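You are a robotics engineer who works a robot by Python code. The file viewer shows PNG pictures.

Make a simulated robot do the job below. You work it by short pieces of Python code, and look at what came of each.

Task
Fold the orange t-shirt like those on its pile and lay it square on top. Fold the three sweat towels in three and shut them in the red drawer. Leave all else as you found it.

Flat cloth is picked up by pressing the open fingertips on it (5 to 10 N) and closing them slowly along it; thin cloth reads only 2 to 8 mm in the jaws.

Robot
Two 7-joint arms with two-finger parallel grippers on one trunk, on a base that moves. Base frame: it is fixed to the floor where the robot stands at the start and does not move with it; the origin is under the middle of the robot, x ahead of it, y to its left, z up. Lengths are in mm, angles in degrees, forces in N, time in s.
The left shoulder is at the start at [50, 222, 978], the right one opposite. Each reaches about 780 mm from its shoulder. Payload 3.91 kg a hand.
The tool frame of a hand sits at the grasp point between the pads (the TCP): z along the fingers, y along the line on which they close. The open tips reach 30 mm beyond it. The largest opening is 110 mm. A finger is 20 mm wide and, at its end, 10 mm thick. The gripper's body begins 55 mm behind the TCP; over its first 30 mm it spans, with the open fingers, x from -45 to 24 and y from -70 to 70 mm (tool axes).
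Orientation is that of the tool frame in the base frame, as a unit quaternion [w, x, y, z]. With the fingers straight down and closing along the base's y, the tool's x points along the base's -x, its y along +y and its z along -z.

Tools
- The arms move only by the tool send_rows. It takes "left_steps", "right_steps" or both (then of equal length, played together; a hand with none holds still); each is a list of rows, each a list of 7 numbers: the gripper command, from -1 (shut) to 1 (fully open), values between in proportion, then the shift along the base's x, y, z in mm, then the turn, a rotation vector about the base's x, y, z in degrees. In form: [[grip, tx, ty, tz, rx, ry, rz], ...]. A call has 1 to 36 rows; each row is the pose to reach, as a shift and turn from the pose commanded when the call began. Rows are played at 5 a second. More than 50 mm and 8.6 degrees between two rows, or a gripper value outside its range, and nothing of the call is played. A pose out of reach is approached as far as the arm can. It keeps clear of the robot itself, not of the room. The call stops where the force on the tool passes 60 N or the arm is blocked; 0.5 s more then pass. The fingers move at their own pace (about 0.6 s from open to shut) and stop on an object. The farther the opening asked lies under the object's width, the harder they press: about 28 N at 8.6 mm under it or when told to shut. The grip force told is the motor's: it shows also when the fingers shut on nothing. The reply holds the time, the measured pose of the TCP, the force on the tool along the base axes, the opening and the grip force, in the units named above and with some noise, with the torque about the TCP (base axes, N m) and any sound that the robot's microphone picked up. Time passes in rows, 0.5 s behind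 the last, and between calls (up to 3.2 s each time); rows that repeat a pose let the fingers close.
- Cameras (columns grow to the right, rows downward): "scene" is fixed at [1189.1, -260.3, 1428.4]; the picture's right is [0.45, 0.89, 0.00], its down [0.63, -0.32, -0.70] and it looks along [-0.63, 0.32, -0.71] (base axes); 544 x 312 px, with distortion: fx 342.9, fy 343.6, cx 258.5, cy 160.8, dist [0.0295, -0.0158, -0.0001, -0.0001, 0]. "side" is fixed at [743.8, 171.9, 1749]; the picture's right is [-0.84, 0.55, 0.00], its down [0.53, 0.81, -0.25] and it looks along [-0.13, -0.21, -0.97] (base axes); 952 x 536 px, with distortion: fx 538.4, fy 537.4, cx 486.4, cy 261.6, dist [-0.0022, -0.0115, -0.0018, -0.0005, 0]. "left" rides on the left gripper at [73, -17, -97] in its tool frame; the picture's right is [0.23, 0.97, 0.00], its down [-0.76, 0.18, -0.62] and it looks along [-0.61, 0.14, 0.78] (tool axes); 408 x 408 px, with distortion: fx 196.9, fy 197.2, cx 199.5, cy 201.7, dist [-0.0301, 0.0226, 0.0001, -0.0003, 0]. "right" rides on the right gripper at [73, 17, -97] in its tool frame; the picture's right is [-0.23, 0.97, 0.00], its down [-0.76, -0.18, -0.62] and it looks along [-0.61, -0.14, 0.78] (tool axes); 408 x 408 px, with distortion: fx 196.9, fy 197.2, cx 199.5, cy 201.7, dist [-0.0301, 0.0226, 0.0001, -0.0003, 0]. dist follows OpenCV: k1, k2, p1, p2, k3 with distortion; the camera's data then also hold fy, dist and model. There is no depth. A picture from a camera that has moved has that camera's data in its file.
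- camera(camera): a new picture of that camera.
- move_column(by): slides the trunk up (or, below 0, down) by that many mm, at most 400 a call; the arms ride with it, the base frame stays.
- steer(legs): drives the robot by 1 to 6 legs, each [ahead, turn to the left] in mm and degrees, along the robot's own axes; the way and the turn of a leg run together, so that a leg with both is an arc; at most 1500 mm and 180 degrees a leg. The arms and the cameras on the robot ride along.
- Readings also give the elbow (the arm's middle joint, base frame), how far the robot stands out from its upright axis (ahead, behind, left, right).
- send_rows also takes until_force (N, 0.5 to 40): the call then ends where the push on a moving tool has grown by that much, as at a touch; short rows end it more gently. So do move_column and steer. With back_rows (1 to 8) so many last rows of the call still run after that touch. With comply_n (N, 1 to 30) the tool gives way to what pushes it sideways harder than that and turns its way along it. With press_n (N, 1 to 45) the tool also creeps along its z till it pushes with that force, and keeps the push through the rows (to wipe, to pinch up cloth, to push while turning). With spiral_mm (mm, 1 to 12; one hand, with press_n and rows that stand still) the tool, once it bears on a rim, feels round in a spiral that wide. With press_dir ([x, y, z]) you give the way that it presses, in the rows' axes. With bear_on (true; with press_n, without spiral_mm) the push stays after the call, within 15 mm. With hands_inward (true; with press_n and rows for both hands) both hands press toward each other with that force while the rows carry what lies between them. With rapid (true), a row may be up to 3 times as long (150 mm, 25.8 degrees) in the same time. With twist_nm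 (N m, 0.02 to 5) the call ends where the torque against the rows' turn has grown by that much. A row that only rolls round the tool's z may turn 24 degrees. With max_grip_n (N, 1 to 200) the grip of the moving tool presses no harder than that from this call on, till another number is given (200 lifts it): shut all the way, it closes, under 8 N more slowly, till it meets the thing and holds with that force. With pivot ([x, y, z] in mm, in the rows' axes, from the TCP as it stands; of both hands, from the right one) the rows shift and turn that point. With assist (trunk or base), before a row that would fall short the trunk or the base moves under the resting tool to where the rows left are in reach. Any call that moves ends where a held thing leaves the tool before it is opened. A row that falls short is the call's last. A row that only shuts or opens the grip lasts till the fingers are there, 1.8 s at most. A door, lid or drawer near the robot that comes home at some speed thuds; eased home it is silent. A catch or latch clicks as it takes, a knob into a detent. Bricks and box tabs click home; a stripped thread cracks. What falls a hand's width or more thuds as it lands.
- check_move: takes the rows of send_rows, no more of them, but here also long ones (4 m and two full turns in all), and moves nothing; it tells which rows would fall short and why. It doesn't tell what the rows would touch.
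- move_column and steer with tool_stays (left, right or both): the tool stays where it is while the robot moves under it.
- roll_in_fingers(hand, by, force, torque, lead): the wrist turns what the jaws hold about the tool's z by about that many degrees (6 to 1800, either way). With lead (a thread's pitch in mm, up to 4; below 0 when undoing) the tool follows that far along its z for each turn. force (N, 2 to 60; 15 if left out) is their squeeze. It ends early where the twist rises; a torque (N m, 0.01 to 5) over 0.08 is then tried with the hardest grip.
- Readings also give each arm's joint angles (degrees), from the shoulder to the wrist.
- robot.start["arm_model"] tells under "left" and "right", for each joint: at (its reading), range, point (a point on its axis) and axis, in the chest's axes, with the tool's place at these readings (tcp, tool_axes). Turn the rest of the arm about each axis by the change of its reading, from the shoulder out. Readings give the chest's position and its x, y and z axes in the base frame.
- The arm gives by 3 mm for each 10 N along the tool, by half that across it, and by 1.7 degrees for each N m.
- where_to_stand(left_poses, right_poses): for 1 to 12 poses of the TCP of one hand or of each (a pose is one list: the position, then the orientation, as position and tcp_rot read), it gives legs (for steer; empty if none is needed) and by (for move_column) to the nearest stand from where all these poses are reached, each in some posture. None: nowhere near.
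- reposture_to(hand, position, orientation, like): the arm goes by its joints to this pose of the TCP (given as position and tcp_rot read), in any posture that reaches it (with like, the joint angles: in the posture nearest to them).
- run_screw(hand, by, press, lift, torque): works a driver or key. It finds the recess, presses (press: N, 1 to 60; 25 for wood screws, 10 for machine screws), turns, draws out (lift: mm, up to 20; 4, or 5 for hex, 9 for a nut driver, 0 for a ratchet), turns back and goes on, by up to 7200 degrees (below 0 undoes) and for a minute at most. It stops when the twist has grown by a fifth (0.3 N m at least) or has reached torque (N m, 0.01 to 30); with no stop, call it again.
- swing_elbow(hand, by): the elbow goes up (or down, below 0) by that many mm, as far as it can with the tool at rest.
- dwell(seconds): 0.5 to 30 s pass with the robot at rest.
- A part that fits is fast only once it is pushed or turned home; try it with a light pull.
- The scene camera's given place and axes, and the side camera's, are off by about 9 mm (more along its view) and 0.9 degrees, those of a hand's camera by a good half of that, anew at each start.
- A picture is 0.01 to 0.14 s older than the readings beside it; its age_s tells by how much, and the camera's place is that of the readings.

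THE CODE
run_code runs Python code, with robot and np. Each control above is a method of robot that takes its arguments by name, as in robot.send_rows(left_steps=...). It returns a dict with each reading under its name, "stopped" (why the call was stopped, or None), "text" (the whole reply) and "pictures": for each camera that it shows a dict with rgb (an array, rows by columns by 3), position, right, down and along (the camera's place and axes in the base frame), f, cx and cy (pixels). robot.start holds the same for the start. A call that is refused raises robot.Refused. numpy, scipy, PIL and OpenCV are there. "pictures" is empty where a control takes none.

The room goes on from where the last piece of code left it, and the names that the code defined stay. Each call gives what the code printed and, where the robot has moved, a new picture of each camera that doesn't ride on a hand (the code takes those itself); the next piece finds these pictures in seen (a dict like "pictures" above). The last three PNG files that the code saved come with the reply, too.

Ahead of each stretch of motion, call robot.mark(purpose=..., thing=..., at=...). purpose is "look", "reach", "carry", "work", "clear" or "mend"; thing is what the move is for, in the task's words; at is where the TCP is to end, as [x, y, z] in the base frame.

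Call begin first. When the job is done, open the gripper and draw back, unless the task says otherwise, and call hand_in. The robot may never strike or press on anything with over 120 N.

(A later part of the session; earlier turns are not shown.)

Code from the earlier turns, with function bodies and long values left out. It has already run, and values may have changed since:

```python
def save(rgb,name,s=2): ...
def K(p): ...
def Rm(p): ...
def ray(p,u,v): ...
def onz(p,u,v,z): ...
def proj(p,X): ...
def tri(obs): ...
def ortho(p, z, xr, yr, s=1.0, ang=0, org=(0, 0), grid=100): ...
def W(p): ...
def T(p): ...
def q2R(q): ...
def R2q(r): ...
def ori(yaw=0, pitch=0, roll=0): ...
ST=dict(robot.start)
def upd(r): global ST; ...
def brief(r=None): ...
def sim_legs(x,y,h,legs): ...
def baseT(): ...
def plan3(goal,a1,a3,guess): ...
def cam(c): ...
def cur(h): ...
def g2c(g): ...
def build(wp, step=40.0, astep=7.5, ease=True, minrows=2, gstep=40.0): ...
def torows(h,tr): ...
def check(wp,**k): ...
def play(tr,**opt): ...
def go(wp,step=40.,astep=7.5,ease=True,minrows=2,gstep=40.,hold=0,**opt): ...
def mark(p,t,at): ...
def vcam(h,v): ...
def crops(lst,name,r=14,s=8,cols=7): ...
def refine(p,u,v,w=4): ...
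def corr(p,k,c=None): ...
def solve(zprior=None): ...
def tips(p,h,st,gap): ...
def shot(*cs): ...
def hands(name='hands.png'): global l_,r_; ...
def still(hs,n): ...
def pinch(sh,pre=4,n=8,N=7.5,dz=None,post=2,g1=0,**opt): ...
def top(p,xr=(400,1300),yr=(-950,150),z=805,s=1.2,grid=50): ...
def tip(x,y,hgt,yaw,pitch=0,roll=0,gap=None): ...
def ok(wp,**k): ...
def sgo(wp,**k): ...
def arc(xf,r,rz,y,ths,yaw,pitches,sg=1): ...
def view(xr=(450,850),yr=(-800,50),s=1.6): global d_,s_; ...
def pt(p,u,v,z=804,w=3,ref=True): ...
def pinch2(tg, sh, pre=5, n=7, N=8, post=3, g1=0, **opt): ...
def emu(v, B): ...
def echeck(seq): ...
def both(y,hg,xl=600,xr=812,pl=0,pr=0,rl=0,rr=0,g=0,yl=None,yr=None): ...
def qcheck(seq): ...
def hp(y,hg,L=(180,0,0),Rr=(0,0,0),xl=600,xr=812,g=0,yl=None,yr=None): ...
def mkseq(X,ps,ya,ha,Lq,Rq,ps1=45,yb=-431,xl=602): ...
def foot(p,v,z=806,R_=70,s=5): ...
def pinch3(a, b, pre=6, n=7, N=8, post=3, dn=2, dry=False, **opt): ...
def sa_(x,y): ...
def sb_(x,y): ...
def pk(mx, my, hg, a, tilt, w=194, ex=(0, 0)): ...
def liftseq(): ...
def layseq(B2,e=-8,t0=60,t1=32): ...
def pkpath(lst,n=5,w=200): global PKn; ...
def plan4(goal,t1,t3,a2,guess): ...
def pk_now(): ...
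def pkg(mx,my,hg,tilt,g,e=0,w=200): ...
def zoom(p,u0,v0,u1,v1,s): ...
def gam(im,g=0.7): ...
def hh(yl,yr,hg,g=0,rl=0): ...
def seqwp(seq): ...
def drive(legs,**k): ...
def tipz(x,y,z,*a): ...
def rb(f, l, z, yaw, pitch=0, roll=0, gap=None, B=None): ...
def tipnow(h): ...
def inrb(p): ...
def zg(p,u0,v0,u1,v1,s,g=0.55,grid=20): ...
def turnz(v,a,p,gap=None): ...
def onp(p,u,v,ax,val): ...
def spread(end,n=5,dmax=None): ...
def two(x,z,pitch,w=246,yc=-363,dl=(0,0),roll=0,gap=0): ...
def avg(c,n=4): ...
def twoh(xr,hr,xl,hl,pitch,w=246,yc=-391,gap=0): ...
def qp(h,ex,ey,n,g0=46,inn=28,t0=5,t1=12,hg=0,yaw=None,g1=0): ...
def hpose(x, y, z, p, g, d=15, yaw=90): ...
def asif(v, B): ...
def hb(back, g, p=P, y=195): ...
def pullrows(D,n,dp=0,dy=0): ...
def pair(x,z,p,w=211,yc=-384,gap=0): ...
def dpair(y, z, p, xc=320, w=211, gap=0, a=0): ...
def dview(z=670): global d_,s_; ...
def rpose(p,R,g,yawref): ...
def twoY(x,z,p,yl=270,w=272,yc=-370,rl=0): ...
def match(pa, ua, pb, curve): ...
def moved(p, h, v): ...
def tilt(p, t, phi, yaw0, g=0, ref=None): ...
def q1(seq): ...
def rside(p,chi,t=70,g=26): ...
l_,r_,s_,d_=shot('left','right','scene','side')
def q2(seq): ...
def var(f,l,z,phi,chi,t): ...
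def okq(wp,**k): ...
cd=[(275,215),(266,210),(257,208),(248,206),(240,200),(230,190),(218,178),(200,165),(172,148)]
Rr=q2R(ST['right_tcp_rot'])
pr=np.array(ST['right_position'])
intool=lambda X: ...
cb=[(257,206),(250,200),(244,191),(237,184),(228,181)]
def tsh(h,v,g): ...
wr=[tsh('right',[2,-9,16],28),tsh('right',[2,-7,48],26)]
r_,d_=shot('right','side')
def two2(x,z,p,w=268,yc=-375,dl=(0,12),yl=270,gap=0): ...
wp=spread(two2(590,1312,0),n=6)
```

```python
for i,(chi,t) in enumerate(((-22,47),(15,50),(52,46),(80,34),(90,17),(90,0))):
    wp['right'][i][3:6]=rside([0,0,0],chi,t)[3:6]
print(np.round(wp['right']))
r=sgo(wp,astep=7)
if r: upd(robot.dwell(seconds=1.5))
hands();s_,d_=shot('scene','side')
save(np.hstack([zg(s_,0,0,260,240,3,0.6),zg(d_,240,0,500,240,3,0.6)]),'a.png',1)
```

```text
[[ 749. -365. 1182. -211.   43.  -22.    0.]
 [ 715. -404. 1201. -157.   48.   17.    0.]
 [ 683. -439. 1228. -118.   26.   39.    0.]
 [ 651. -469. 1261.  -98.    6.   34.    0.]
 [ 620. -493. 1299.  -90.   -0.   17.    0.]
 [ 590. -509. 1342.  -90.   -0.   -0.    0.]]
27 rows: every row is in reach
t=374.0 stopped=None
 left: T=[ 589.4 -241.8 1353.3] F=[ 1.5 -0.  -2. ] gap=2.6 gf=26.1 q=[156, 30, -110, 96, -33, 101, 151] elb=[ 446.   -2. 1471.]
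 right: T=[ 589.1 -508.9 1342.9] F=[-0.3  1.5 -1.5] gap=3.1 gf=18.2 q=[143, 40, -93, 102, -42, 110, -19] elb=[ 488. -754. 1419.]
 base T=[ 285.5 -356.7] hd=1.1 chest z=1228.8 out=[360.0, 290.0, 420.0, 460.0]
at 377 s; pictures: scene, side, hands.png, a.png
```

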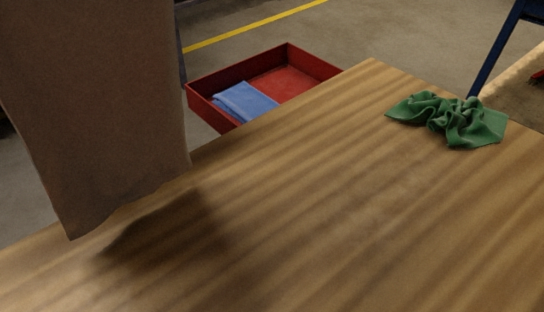

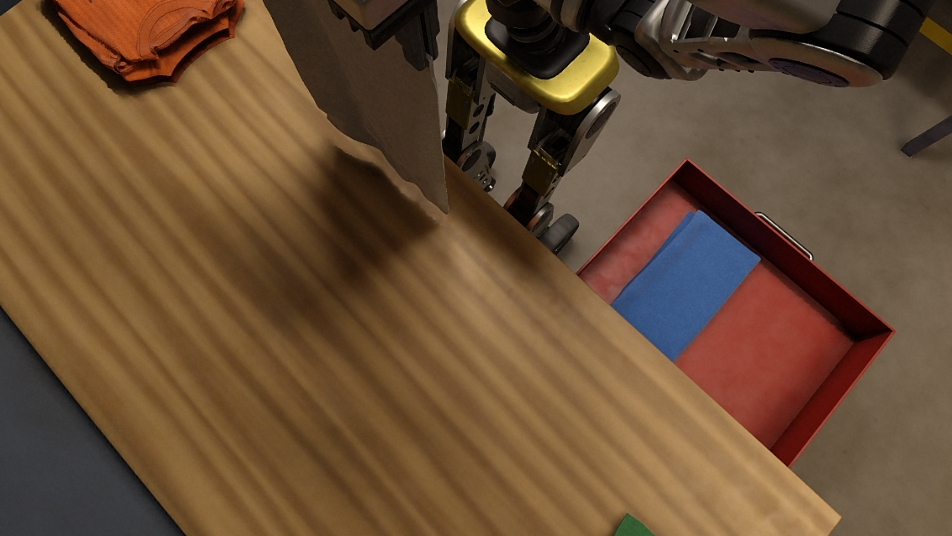

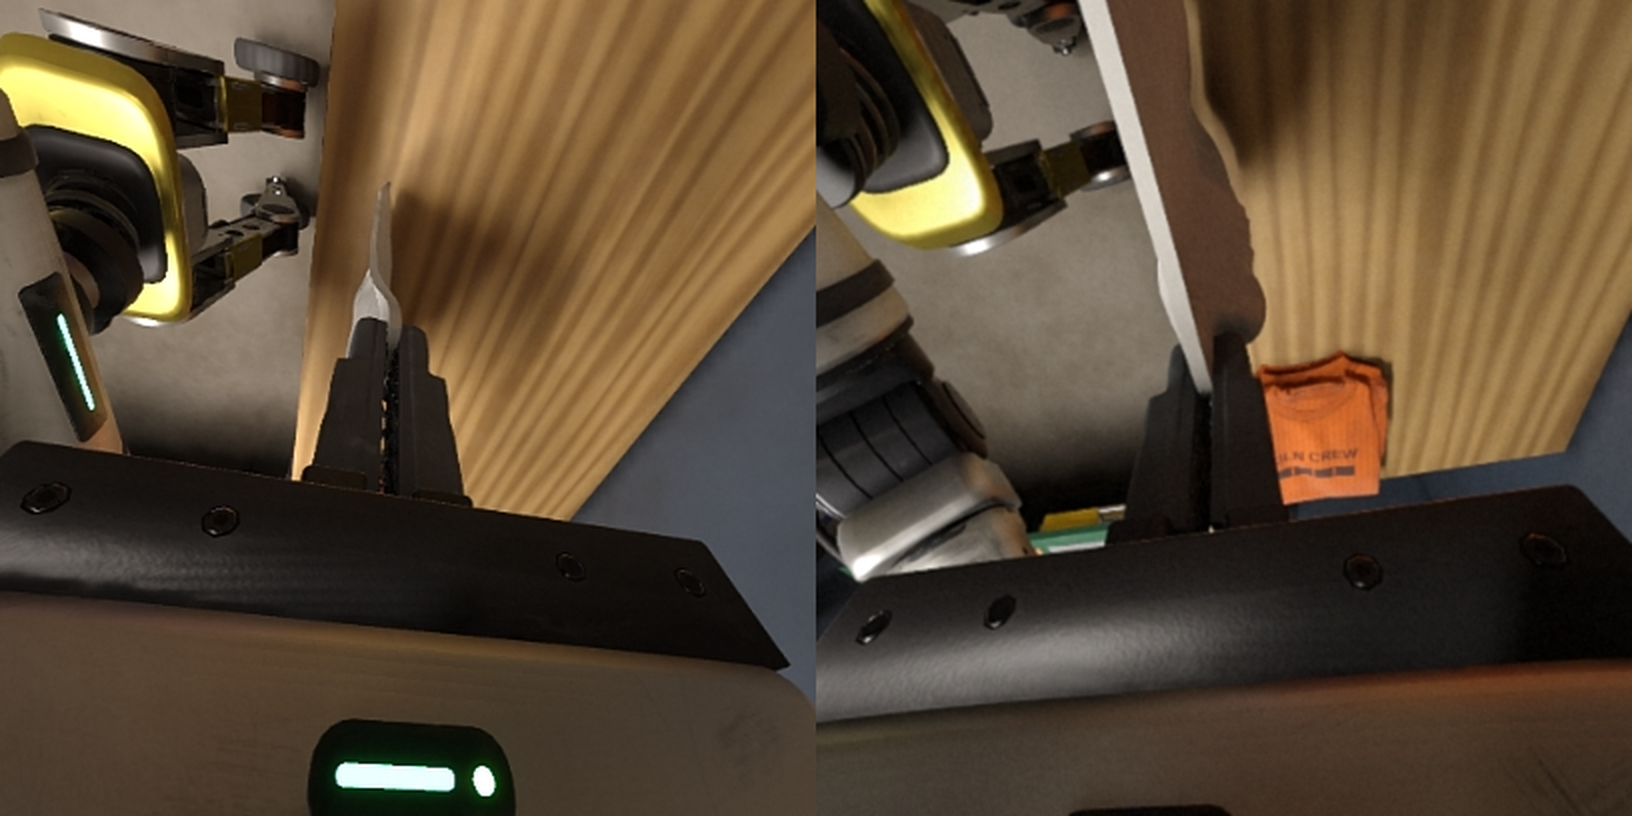

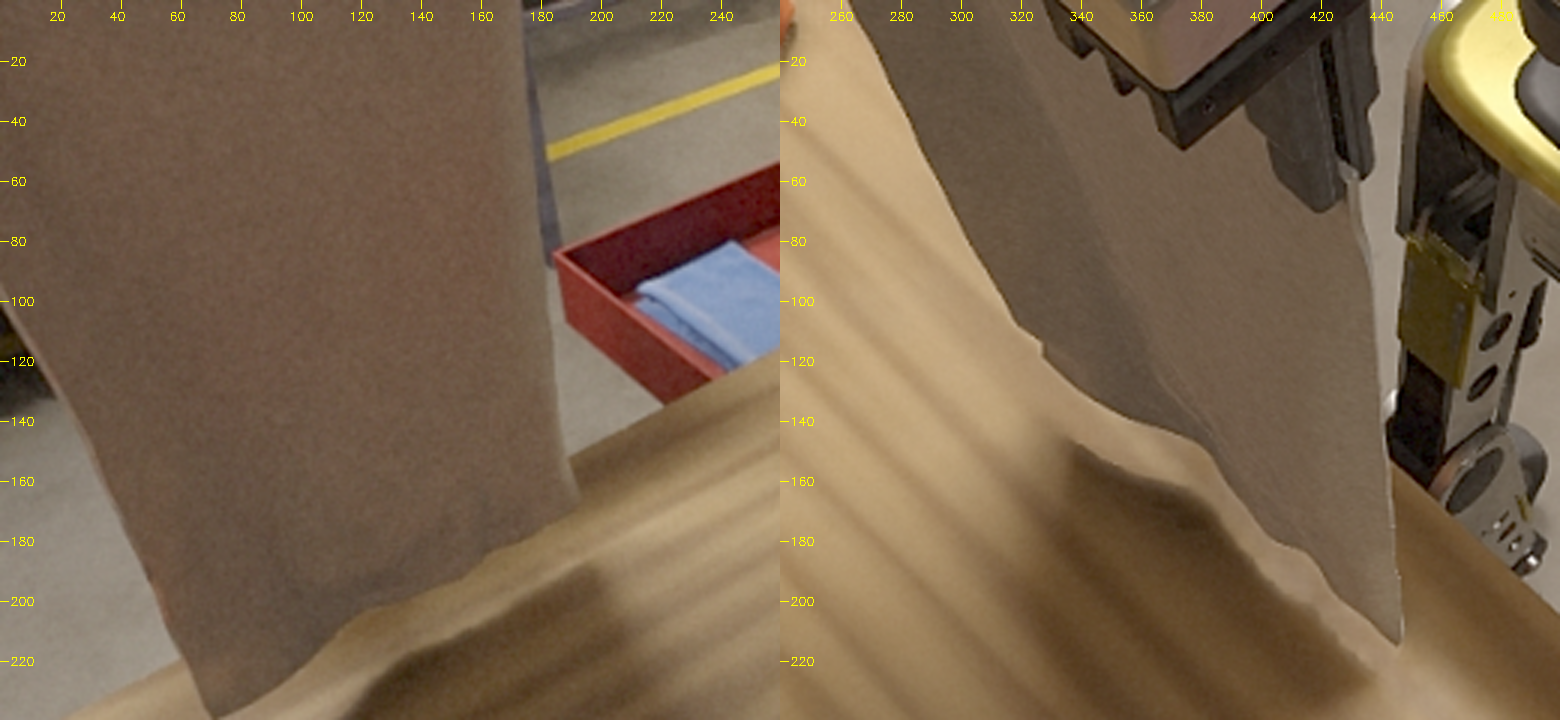

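```python
for n,o in [('D',[(s_,192,165),(d_,446,215),(l_,194,91)]),('C',[(s_,72,239),(d_,327,118)])]:
    X,e=tri(o);X=T(X);print(n,np.round(X),e)
print(tipnow('left'),tipnow('right'));print(onp(r_,192,196,1,tipnow('right')[1]+10),onp(d_,430,55,0,590),onp(s_,0,98,0,590),onp(s_,174,0,0,590))
```

```text
D [ 584. -264.  850.] [2.4, 2.6, 1.7]
C [ 605. -547.  854.] [1.0, 1.0]
[ 589.7 -241.5 1323.5] [ 589.5 -508.6 1312.6]
[ 588.8 -498.6 1344.6] [ 590.  -226.5 1342.4] [ 590.  -522.5 1153.8] [ 590.  -246.9 1216.2]
at 377 s; pictures: none, as the robot has not moved
```

```python
k=dict(w=269,yc=-368)
seq=[two2(562,1303,0,dl=(0,16),**k),two2(548,1286,0,dl=(0,17),**k),two2(572,1254,0,dl=(0,17),**k),two2(634,1216,3,dl=(0,16),**k),two2(724,1157,8,dl=(3,13),**k),two2(826,1062,15,dl=(6,10),**k),two2(924,958,26,dl=(8,8),**k)]
mark('work','white sweat towel',seq[-1]['right'])
sgo(seqwp(seq),step=26)
view(xr=(450,1000),yr=(-700,0),s=1.5)
```

```text
23 rows: every row is in reach
t=382.3 stopped=None
 left: T=[ 918.6 -233.7  992.4] F=[-0.4 -1.  -2. ] gap=2.6 gf=26.4 q=[101, 14, -125, 65, -88, 48, 144] elb=[ 621.  -72. 1271.]
 right: T=[ 911.3 -502.3  984.6] F=[-1.   2.2  0.8] gap=3.1 gf=18.8 q=[96, 24, -115, 71, -99, 53, -35] elb=[ 621. -679. 1249.]
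 base T=[ 285.3 -356.8] hd=1.1 chest z=1228.2 out=[660.0, 290.0, 360.0, 400.0]
at 383 s; pictures: scene, side, hands.png, top.png
```

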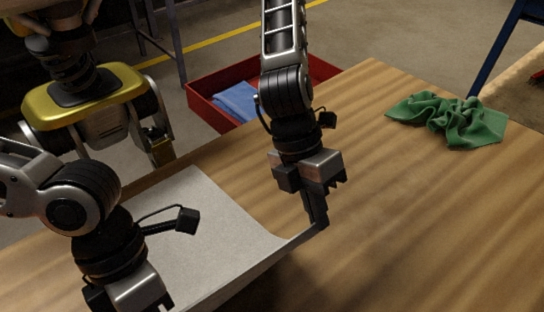

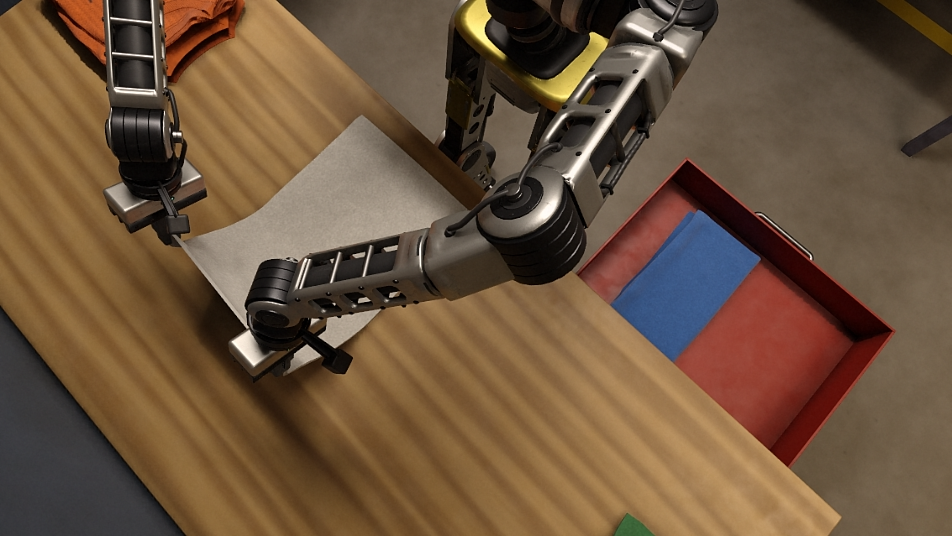

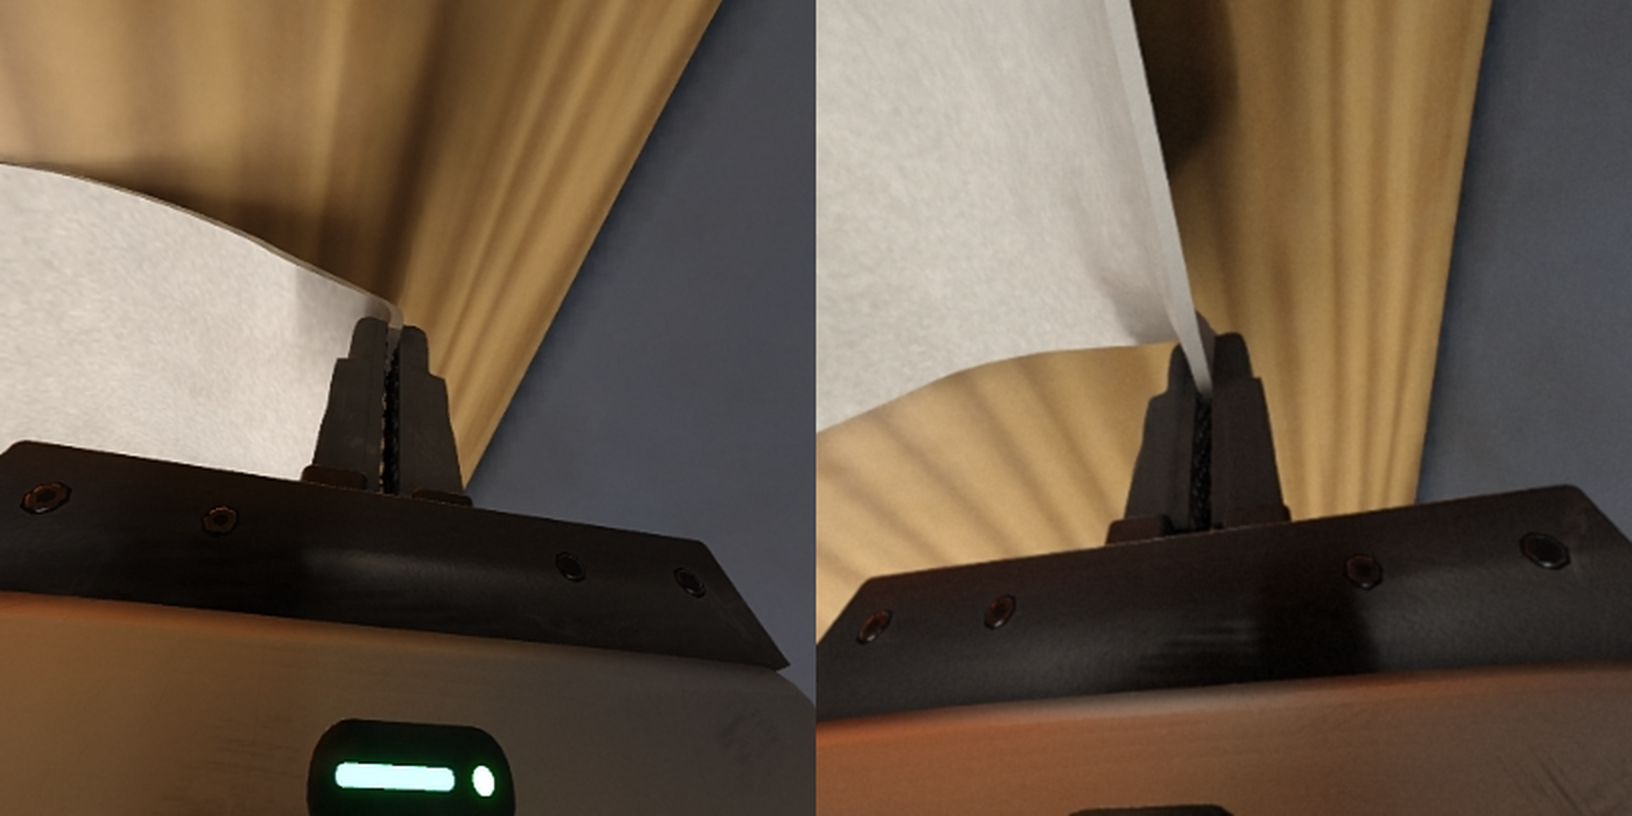

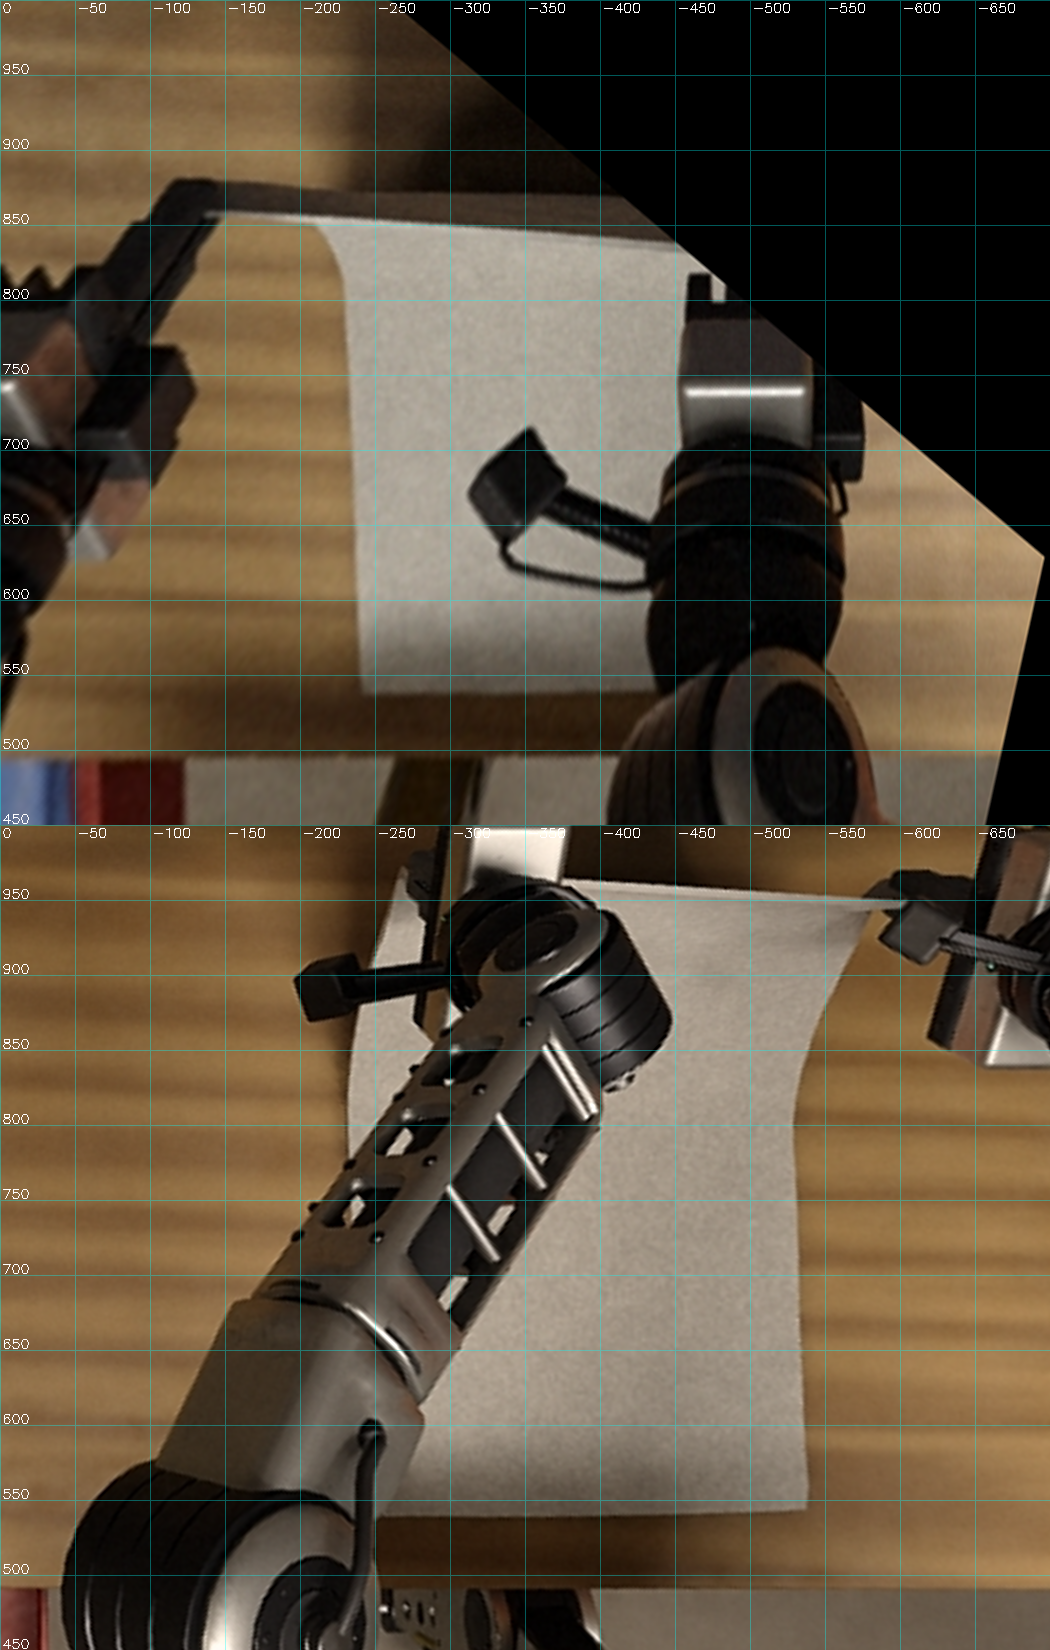

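```python
def twoh(xr,hr,xl,hl,pitch,w=270,yc=-381,gap=0,yl=270):
    return {'left':tip(xl,yc+w/2,hl,yl,pitch,0,gap),'right':tip(xr,yc-w/2,hr,-90,pitch,0,gap)}
seq=[twoh(892,130,888,142,26,yc=-373),twoh(832,98,820,108,27,yc=-377),twoh(778,56,760,62,29),twoh(753,24,732,24,30),twoh(746,11,724,11,30)]
mark('work','white sweat towel',seq[-1]['right'])
sgo(seqwp(seq),step=24)
view(xr=(450,1000),yr=(-700,0),s=1.5)
```

```text
13 rows: every row is in reach
t=386.2 stopped=None
 left: T=[ 708.8 -245.8  839.9] F=[-0.2 -3.  -0.1] gap=2.6 gf=26.7 q=[51, 35, -89, 108, -158, 74, 172] elb=[ 528.   22. 1067.]
 right: T=[ 730.2 -516.1  839.3] F=[0.8 3.3 2.5] gap=3.1 gf=18.3 q=[82, 36, -127, 108, -150, 56, 15] elb=[ 588. -738. 1182.]
 base T=[ 285.4 -356.7] hd=1.1 chest z=1229.3 out=[470.0, 290.0, 430.0, 460.0]
at 386 s; pictures: scene, side, hands.png, top.png
```

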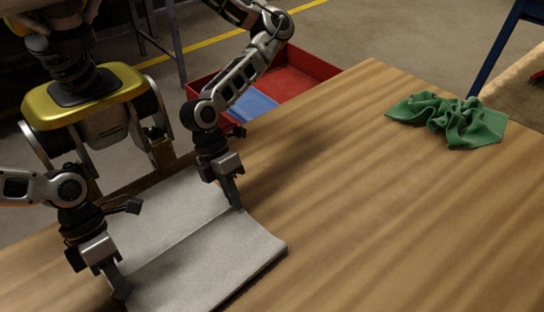

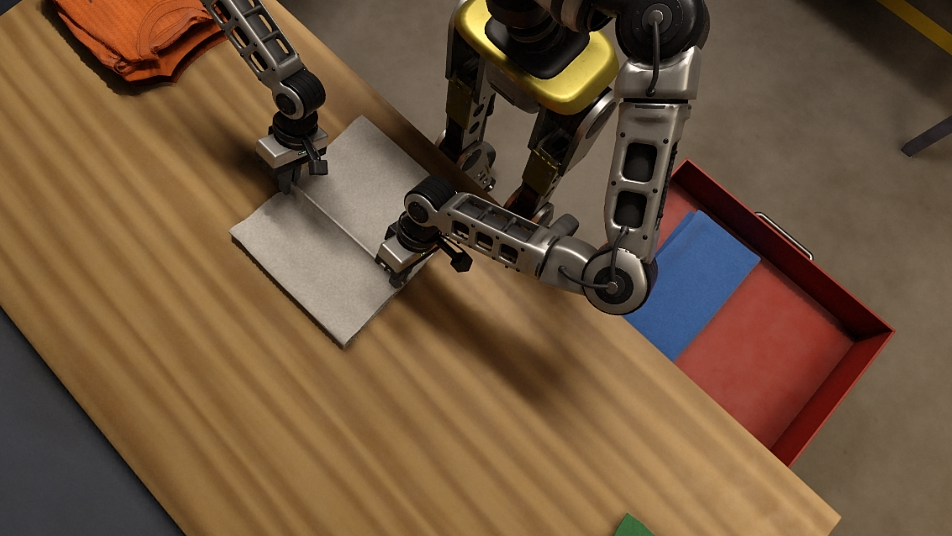

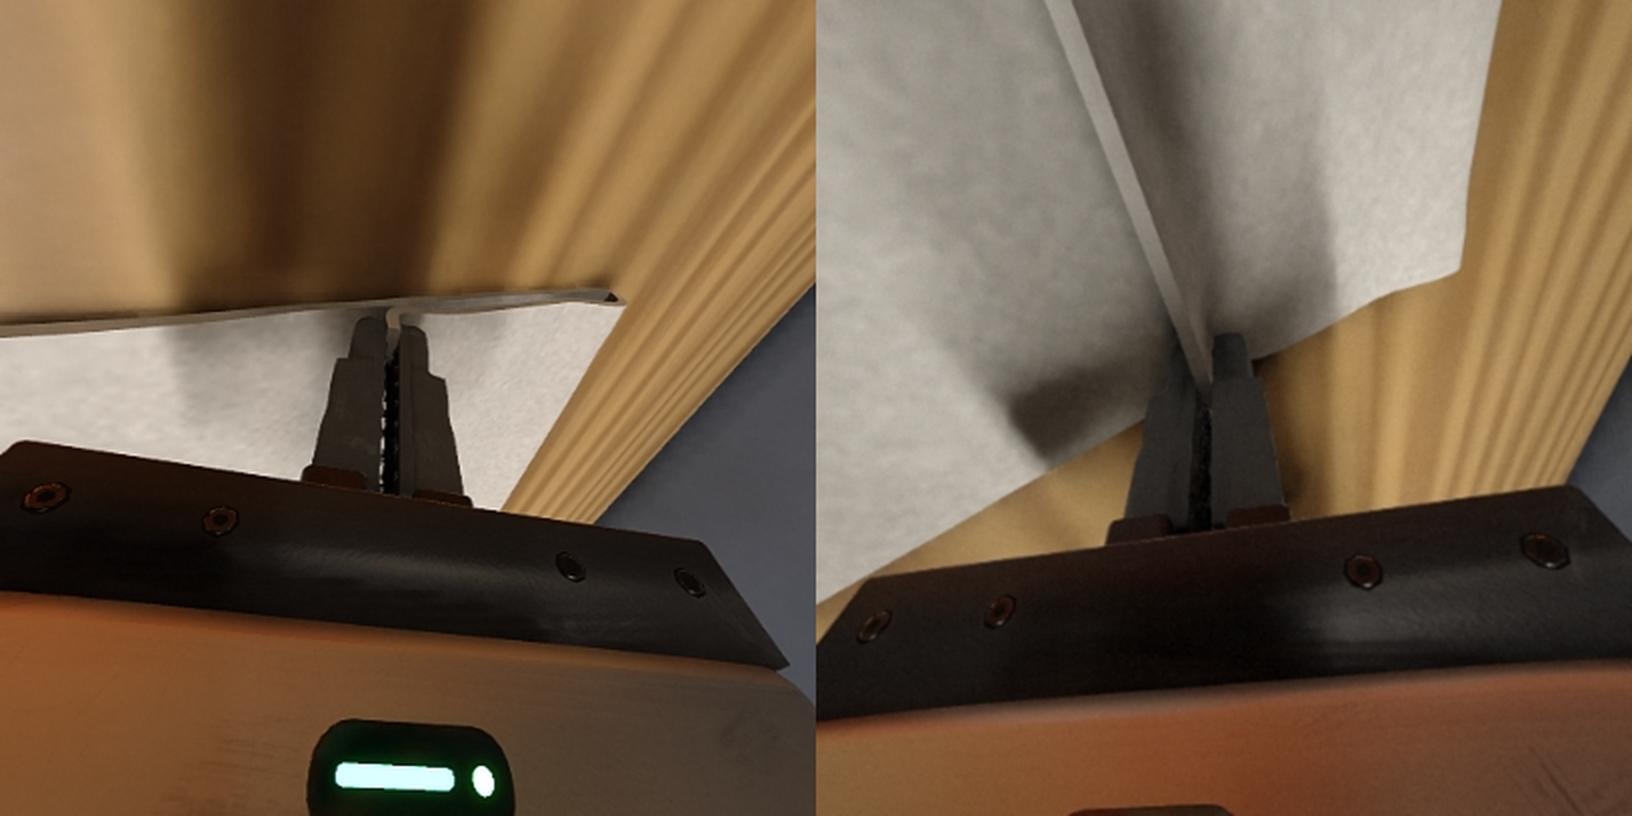

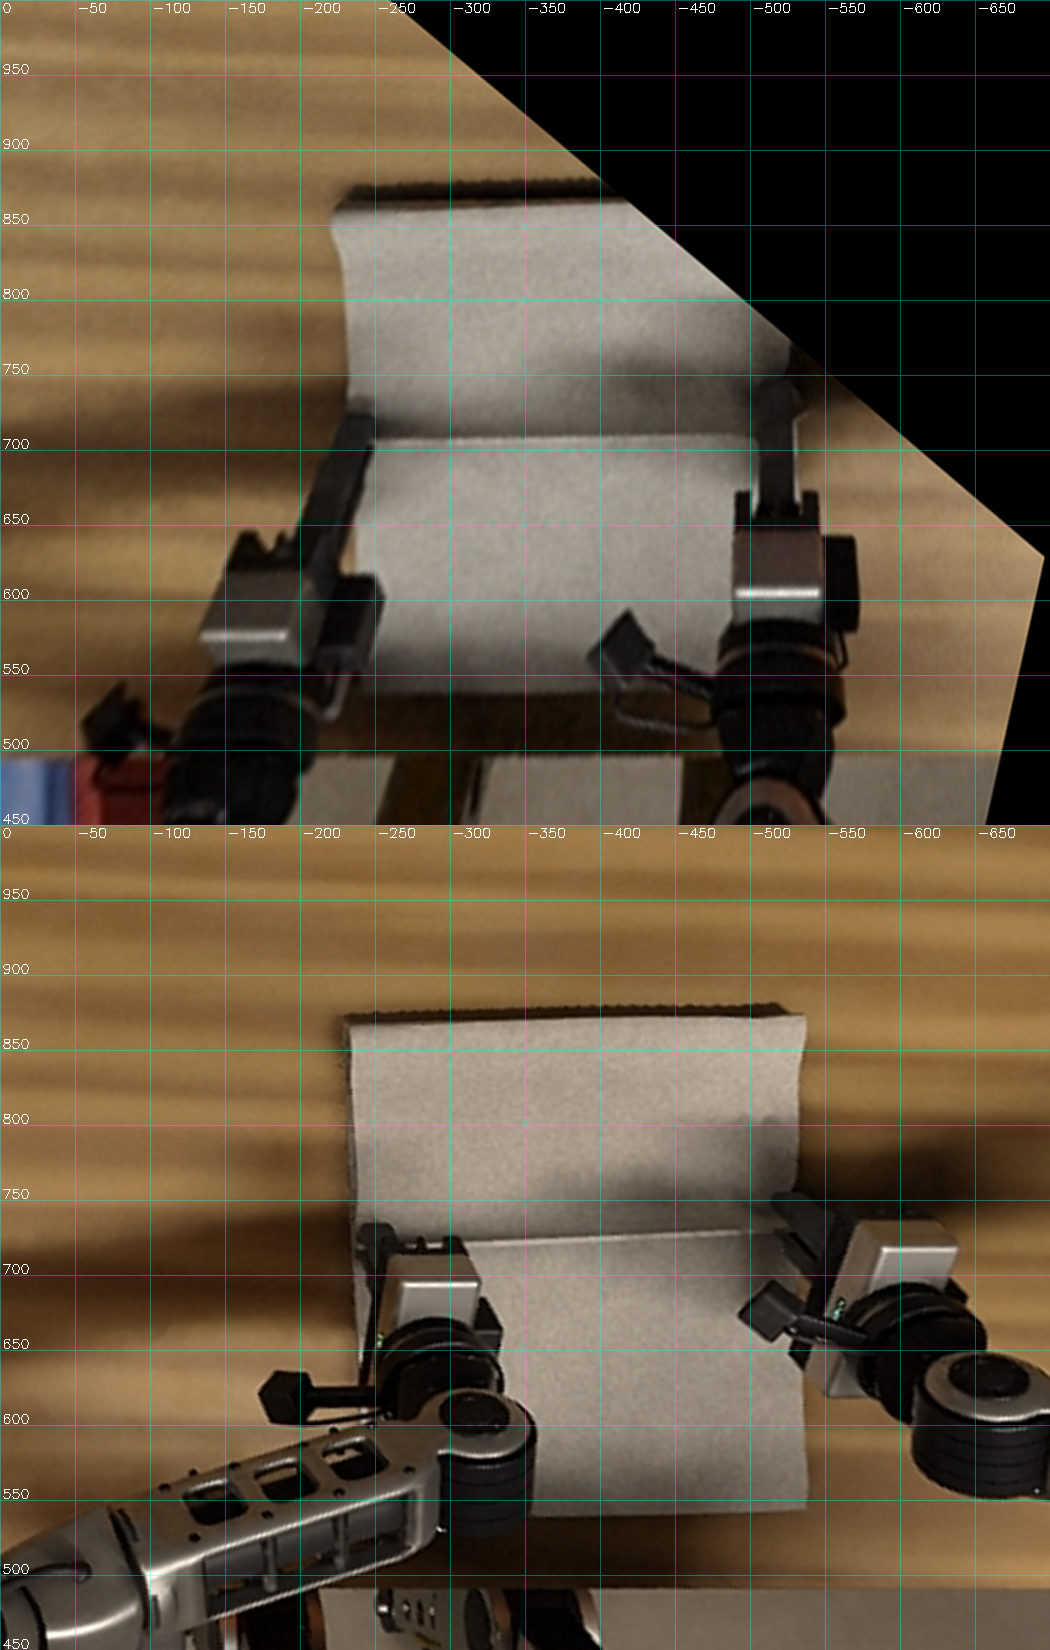

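```python
def up(v,dz): v=list(v);v[2]+=dz;return v
for yl in (270,90):
    a=qp('left',867,-258,1,yaw=yl+1);b=qp('right',873,-506,1)
    seq=[{'left':tip(760,-250,60,(270+yl)/2,10,0,40),'right':tip(780,-510,60,-90,10,0,40)}]+[{'left':a[i],'right':b[i]} for i in range(3)]
    seq+=[twoh(x,h,x,h,p,w=246,yl=yl) for x,h,p in ((700,165,8),(620,80,14),(562,16,18),(552,10,7),(570,6,14))]
    for dz in (0,70): print(yl,dz,q1([(None,{h:up(v,dz) for h,v in s.items()}) for s in seq]))
```

```text
270 0  2: the arm is stretched; short by 4.0 mm and 0.0 degrees; another pos
270 70  7: joint 4 at its end (1 is at the shoulder); short by 11.0 mm and 1.
90 0  2: the arm is stretched; short by 4.0 mm and 2.0 degrees; another pos
90 70  7: joint 4 at its end (1 is at the shoulder); short by 11.0 mm and 1.
at 386 s; pictures: scene, side
```

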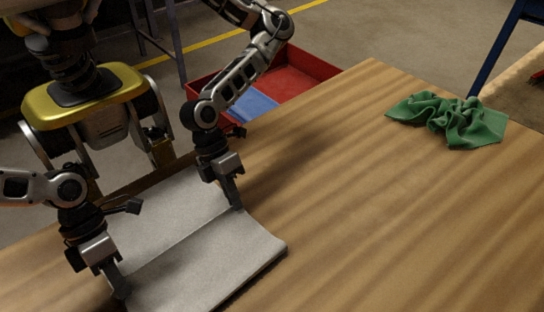

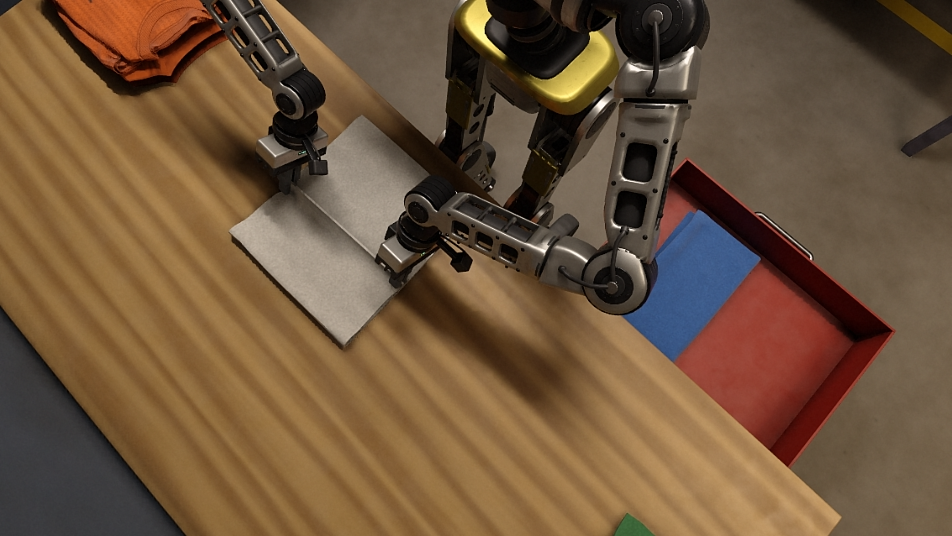

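```python
for yl in (270,90):
    a=qp('left',867,-258,1,yaw=yl+1,t1=10);b=qp('right',873,-506,1,t1=10)
    seq=[{'left':tip(760,-250,60,(270+yl)/2,10,0,40),'right':tip(780,-510,60,-90,10,0,40)}]+[{'left':a[i],'right':b[i]} for i in range(3)]
    seq+=[twoh(x,h,x,h,p,w=246,yl=yl) for x,h,p in ((700,165,4),(620,80,8),(575,32,12),(560,16,14),(552,30,8),(552,10,7),(574,6,14),(620,90,6),(715,218,2))]
    for dz in (35,50):
        print(yl,dz);echeck([(None,{h:up(v,dz) for h,v in s.items()}) for s in seq])
```

```text
270 35
every row is in reach
270 50
every row is in reach
90 35
every row is in reach
90 50
every row is in reach
at 386 s; pictures: scene, side
```

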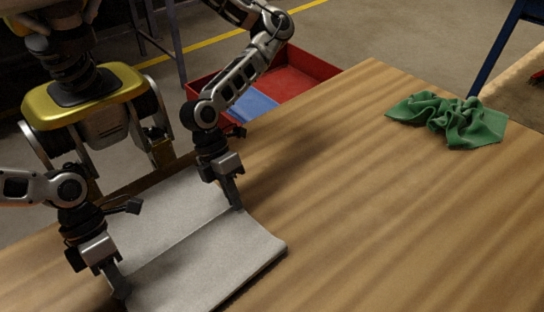

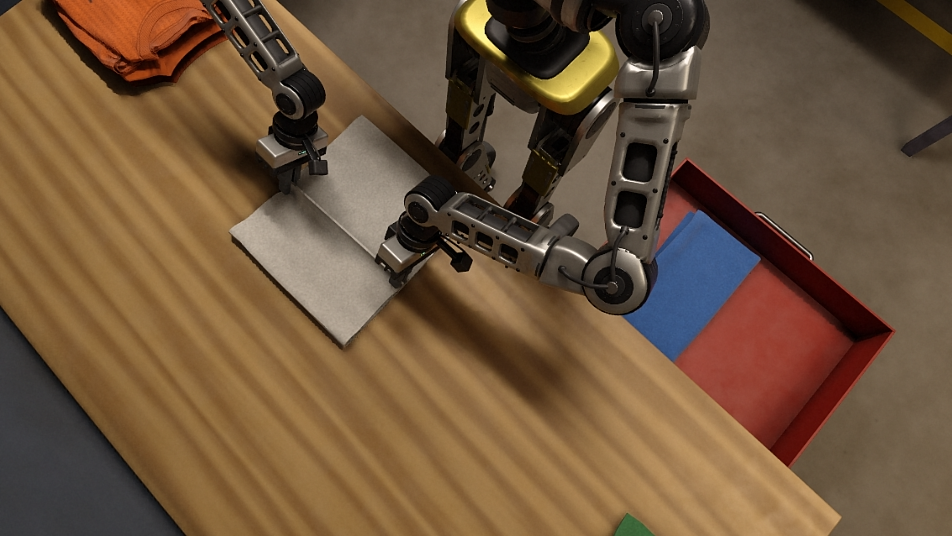

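```python
a=qp('left',867,-258,1,yaw=271,t1=10,inn=31,g0=48);b=qp('right',873,-506,1,t1=10,inn=31,g0=48)
L=[tip(723,-246,14,270,30,0,14),tip(718,-246,20,270,27,0,26),tip(706,-246,40,270,20,0,34),tip(770,-252,72,270,8,0,48),up(a[0],45)]
R=[tip(745,-516,14,-90,30,0,14),tip(736,-516,20,-90,28,0,26),tip(712,-516,40,-90,20,0,34),tip(776,-512,72,-90,8,0,48),up(b[0],45)]
mark('reach','white sweat towel',a[1])
r=sgo({'left':L,'right':R},step=32,gstep=12)
if r: upd(robot.move_column(by=-45));brief()
view(xr=(500,950),yr=(-620,-120),s=2)
```

```text
10 rows: every row is in reach
t=388.8 stopped=None
 left: T=[ 863.  -258.5  901.7] F=[ 1.3 -1.9 -0.7] gap=47.5 gf=0.0 q=[72, 1, -74, 30, -110, 86, 118] elb=[ 618. -145. 1140.]
 right: T=[ 868.6 -505.9  901.7] F=[-1.4 -0.7  0.5] gap=47.9 gf=0.2 q=[82, 11, -111, 38, -74, 75, -65] elb=[ 633. -613. 1182.]
 base T=[ 285.4 -356.7] hd=1.1 chest z=1227.5 out=[640.0, 290.0, 290.0, 330.0]
t=390.0 stopped=None
 left: T=[ 863.6 -257.4  857. ] F=[ 1.3 -0.4 -0.6] gap=47.5 gf=0.1 q=[72, 1, -75, 29, -109, 86, 118] elb=[ 618. -145. 1097.]
 right: T=[ 869.2 -506.8  857. ] F=[0.3 0.8 0.8] gap=47.9 gf=0.0 q=[83, 11, -111, 38, -74, 75, -65] elb=[ 633. -613. 1138.]
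 base T=[ 285.4 -356.7] hd=1.1 chest z=1183.5 out=[640.0, 290.0, 290.0, 330.0]
at 390 s; pictures: scene, side, hands.png, top.png
```

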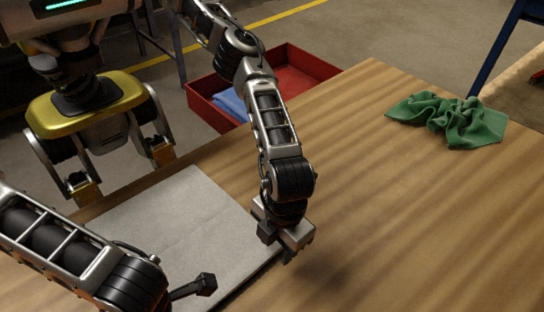

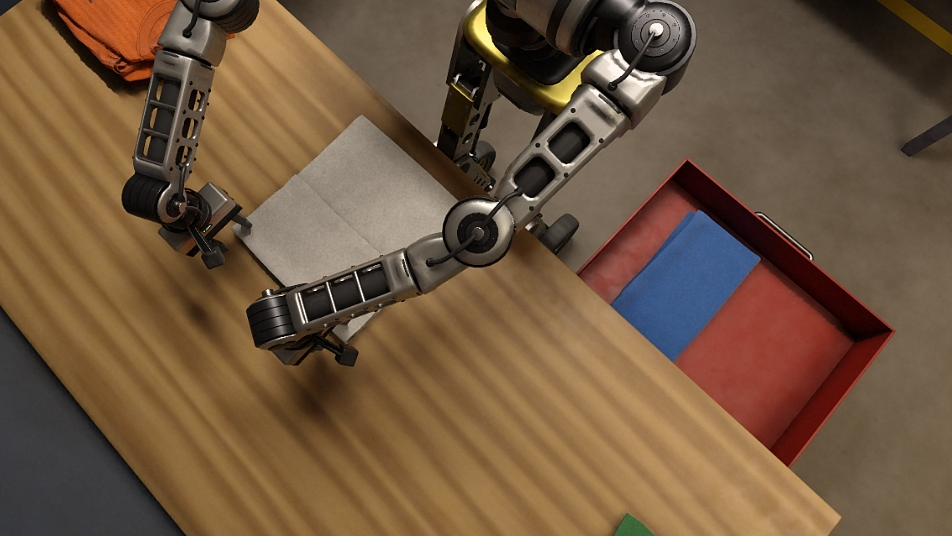

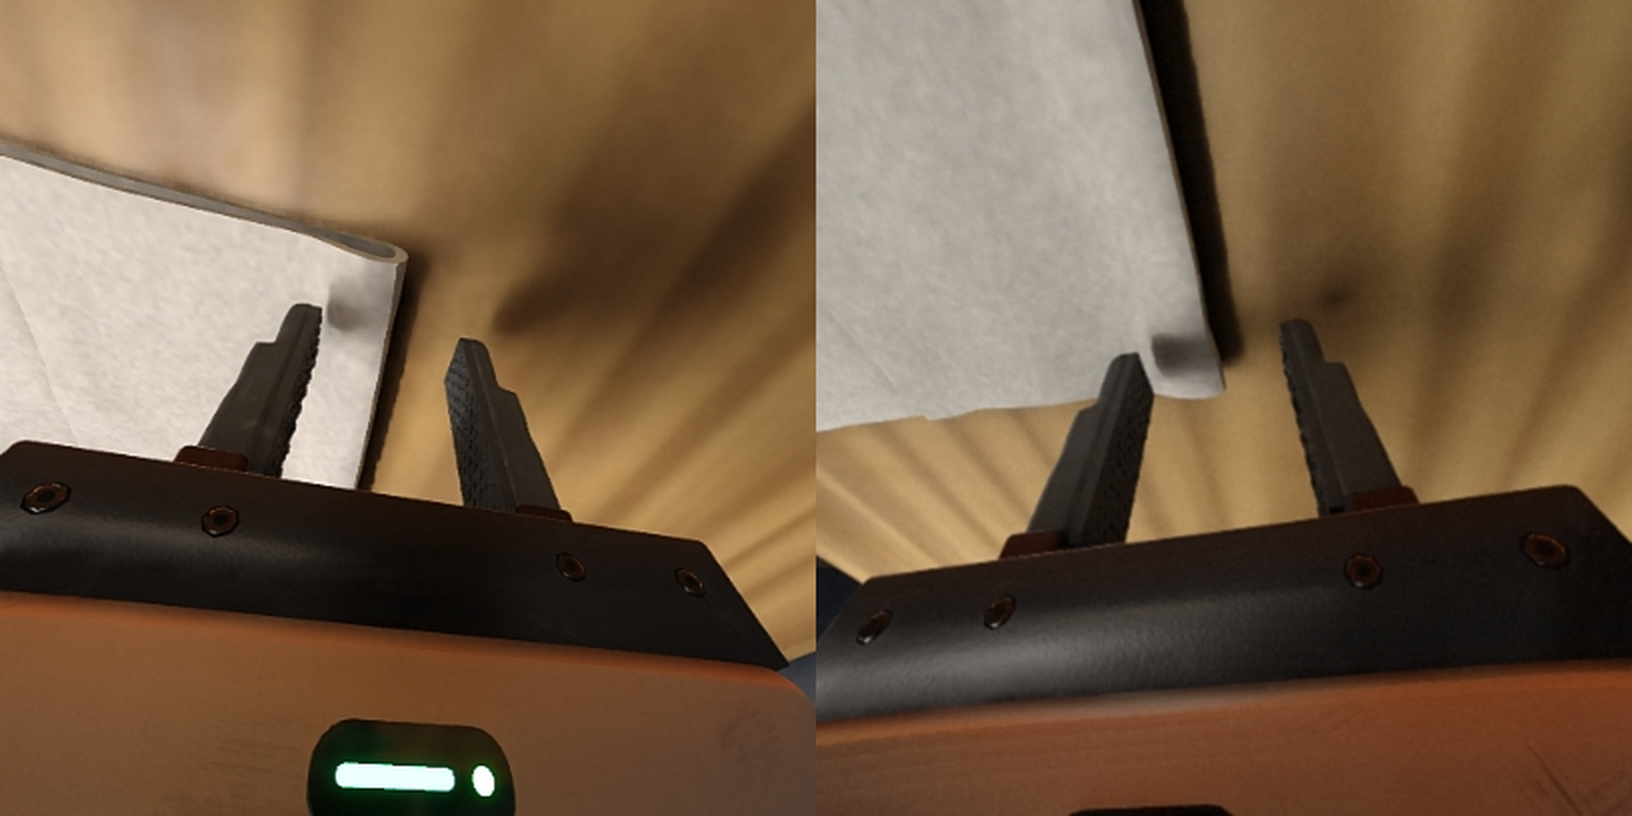

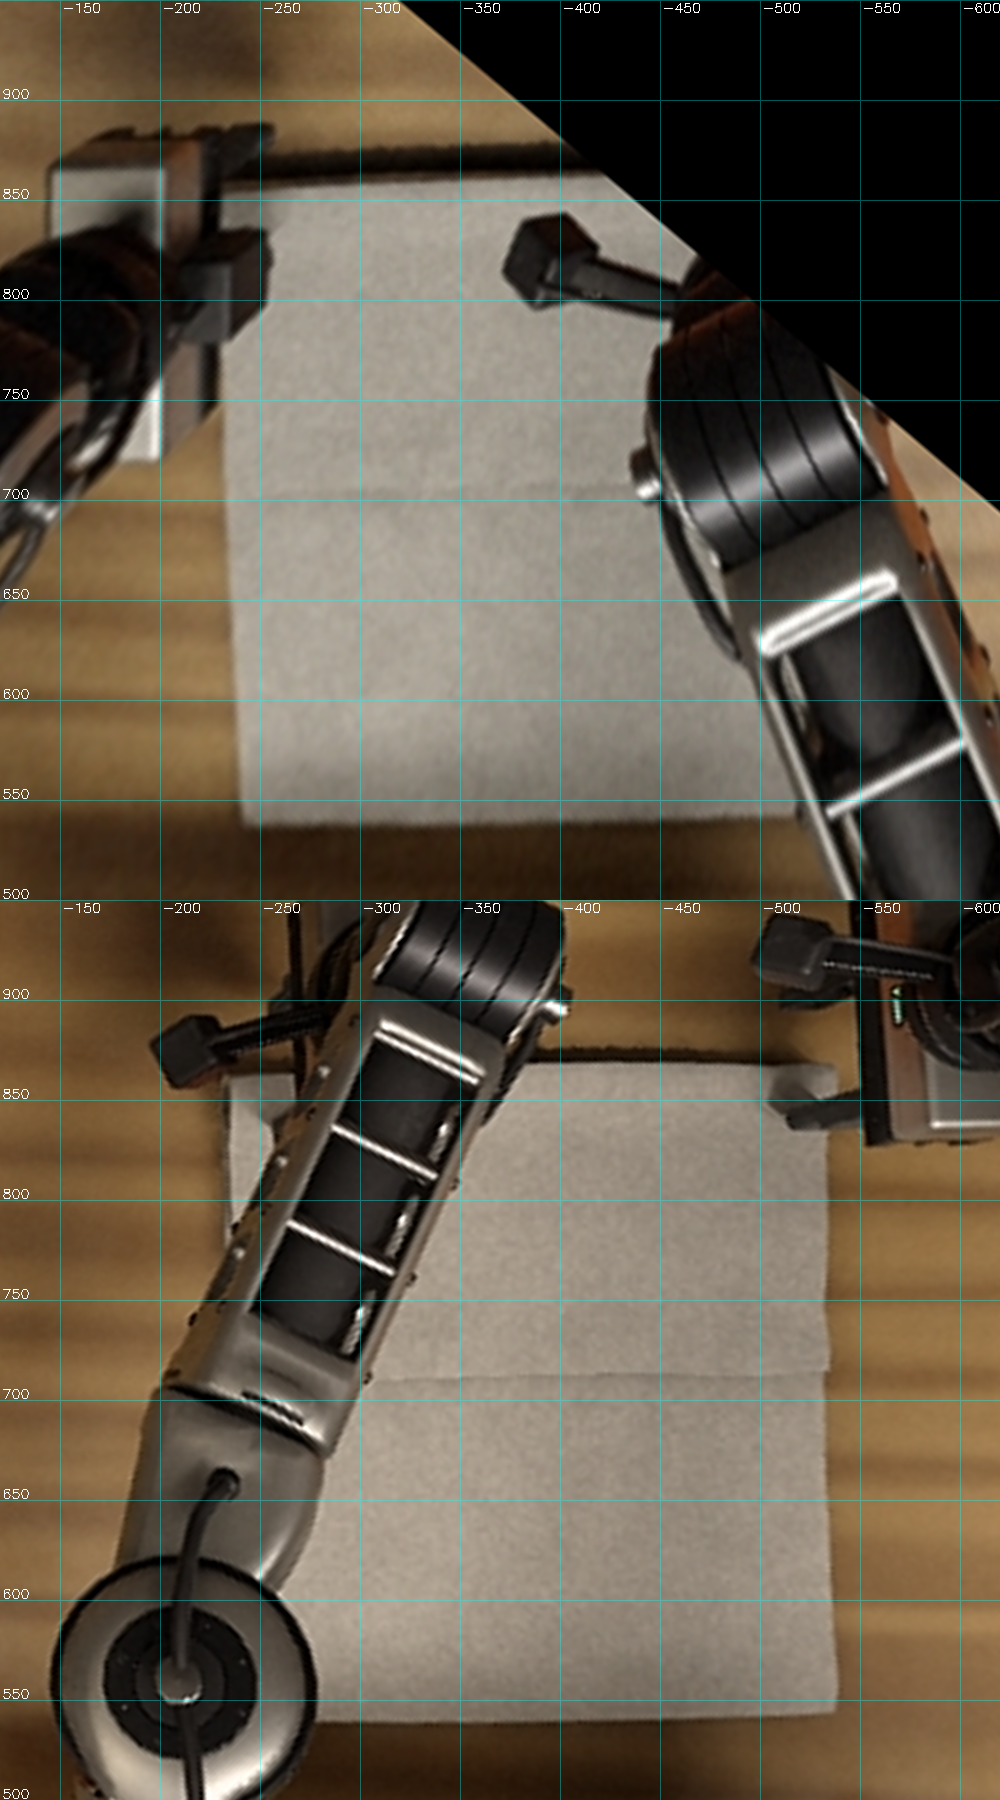

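```python
a=qp('left',863,-258,1,yaw=271,t1=10,inn=30,g0=48);b=qp('right',868,-506,1,t1=10,inn=30,g0=48)
r=pinch3({'left':a[1],'right':b[1]},{'left':a[2],'right':b[2]},pre=5,n=7,N=8,post=4,dn=2)
hands()
```

```text
t=393.4 stopped=None
 left: T=[ 842.2 -259.4  835.5] F=[ 5.1 -0.5  8.3] gap=7.5 gf=21.4 q=[70, 0, -76, 27, -108, 87, 116] elb=[ 615. -152. 1086.]
 right: T=[ 847.6 -505.7  835. ] F=[4.6 1.1 8.4] gap=6.3 gf=18.4 q=[80, 10, -111, 37, -73, 77, -65] elb=[ 631. -610. 1124.]
 base T=[ 285.4 -356.7] hd=1.1 chest z=1183.5 out=[640.0, 290.0, 290.0, 330.0]
at 393 s; pictures: scene, side, hands.png
```

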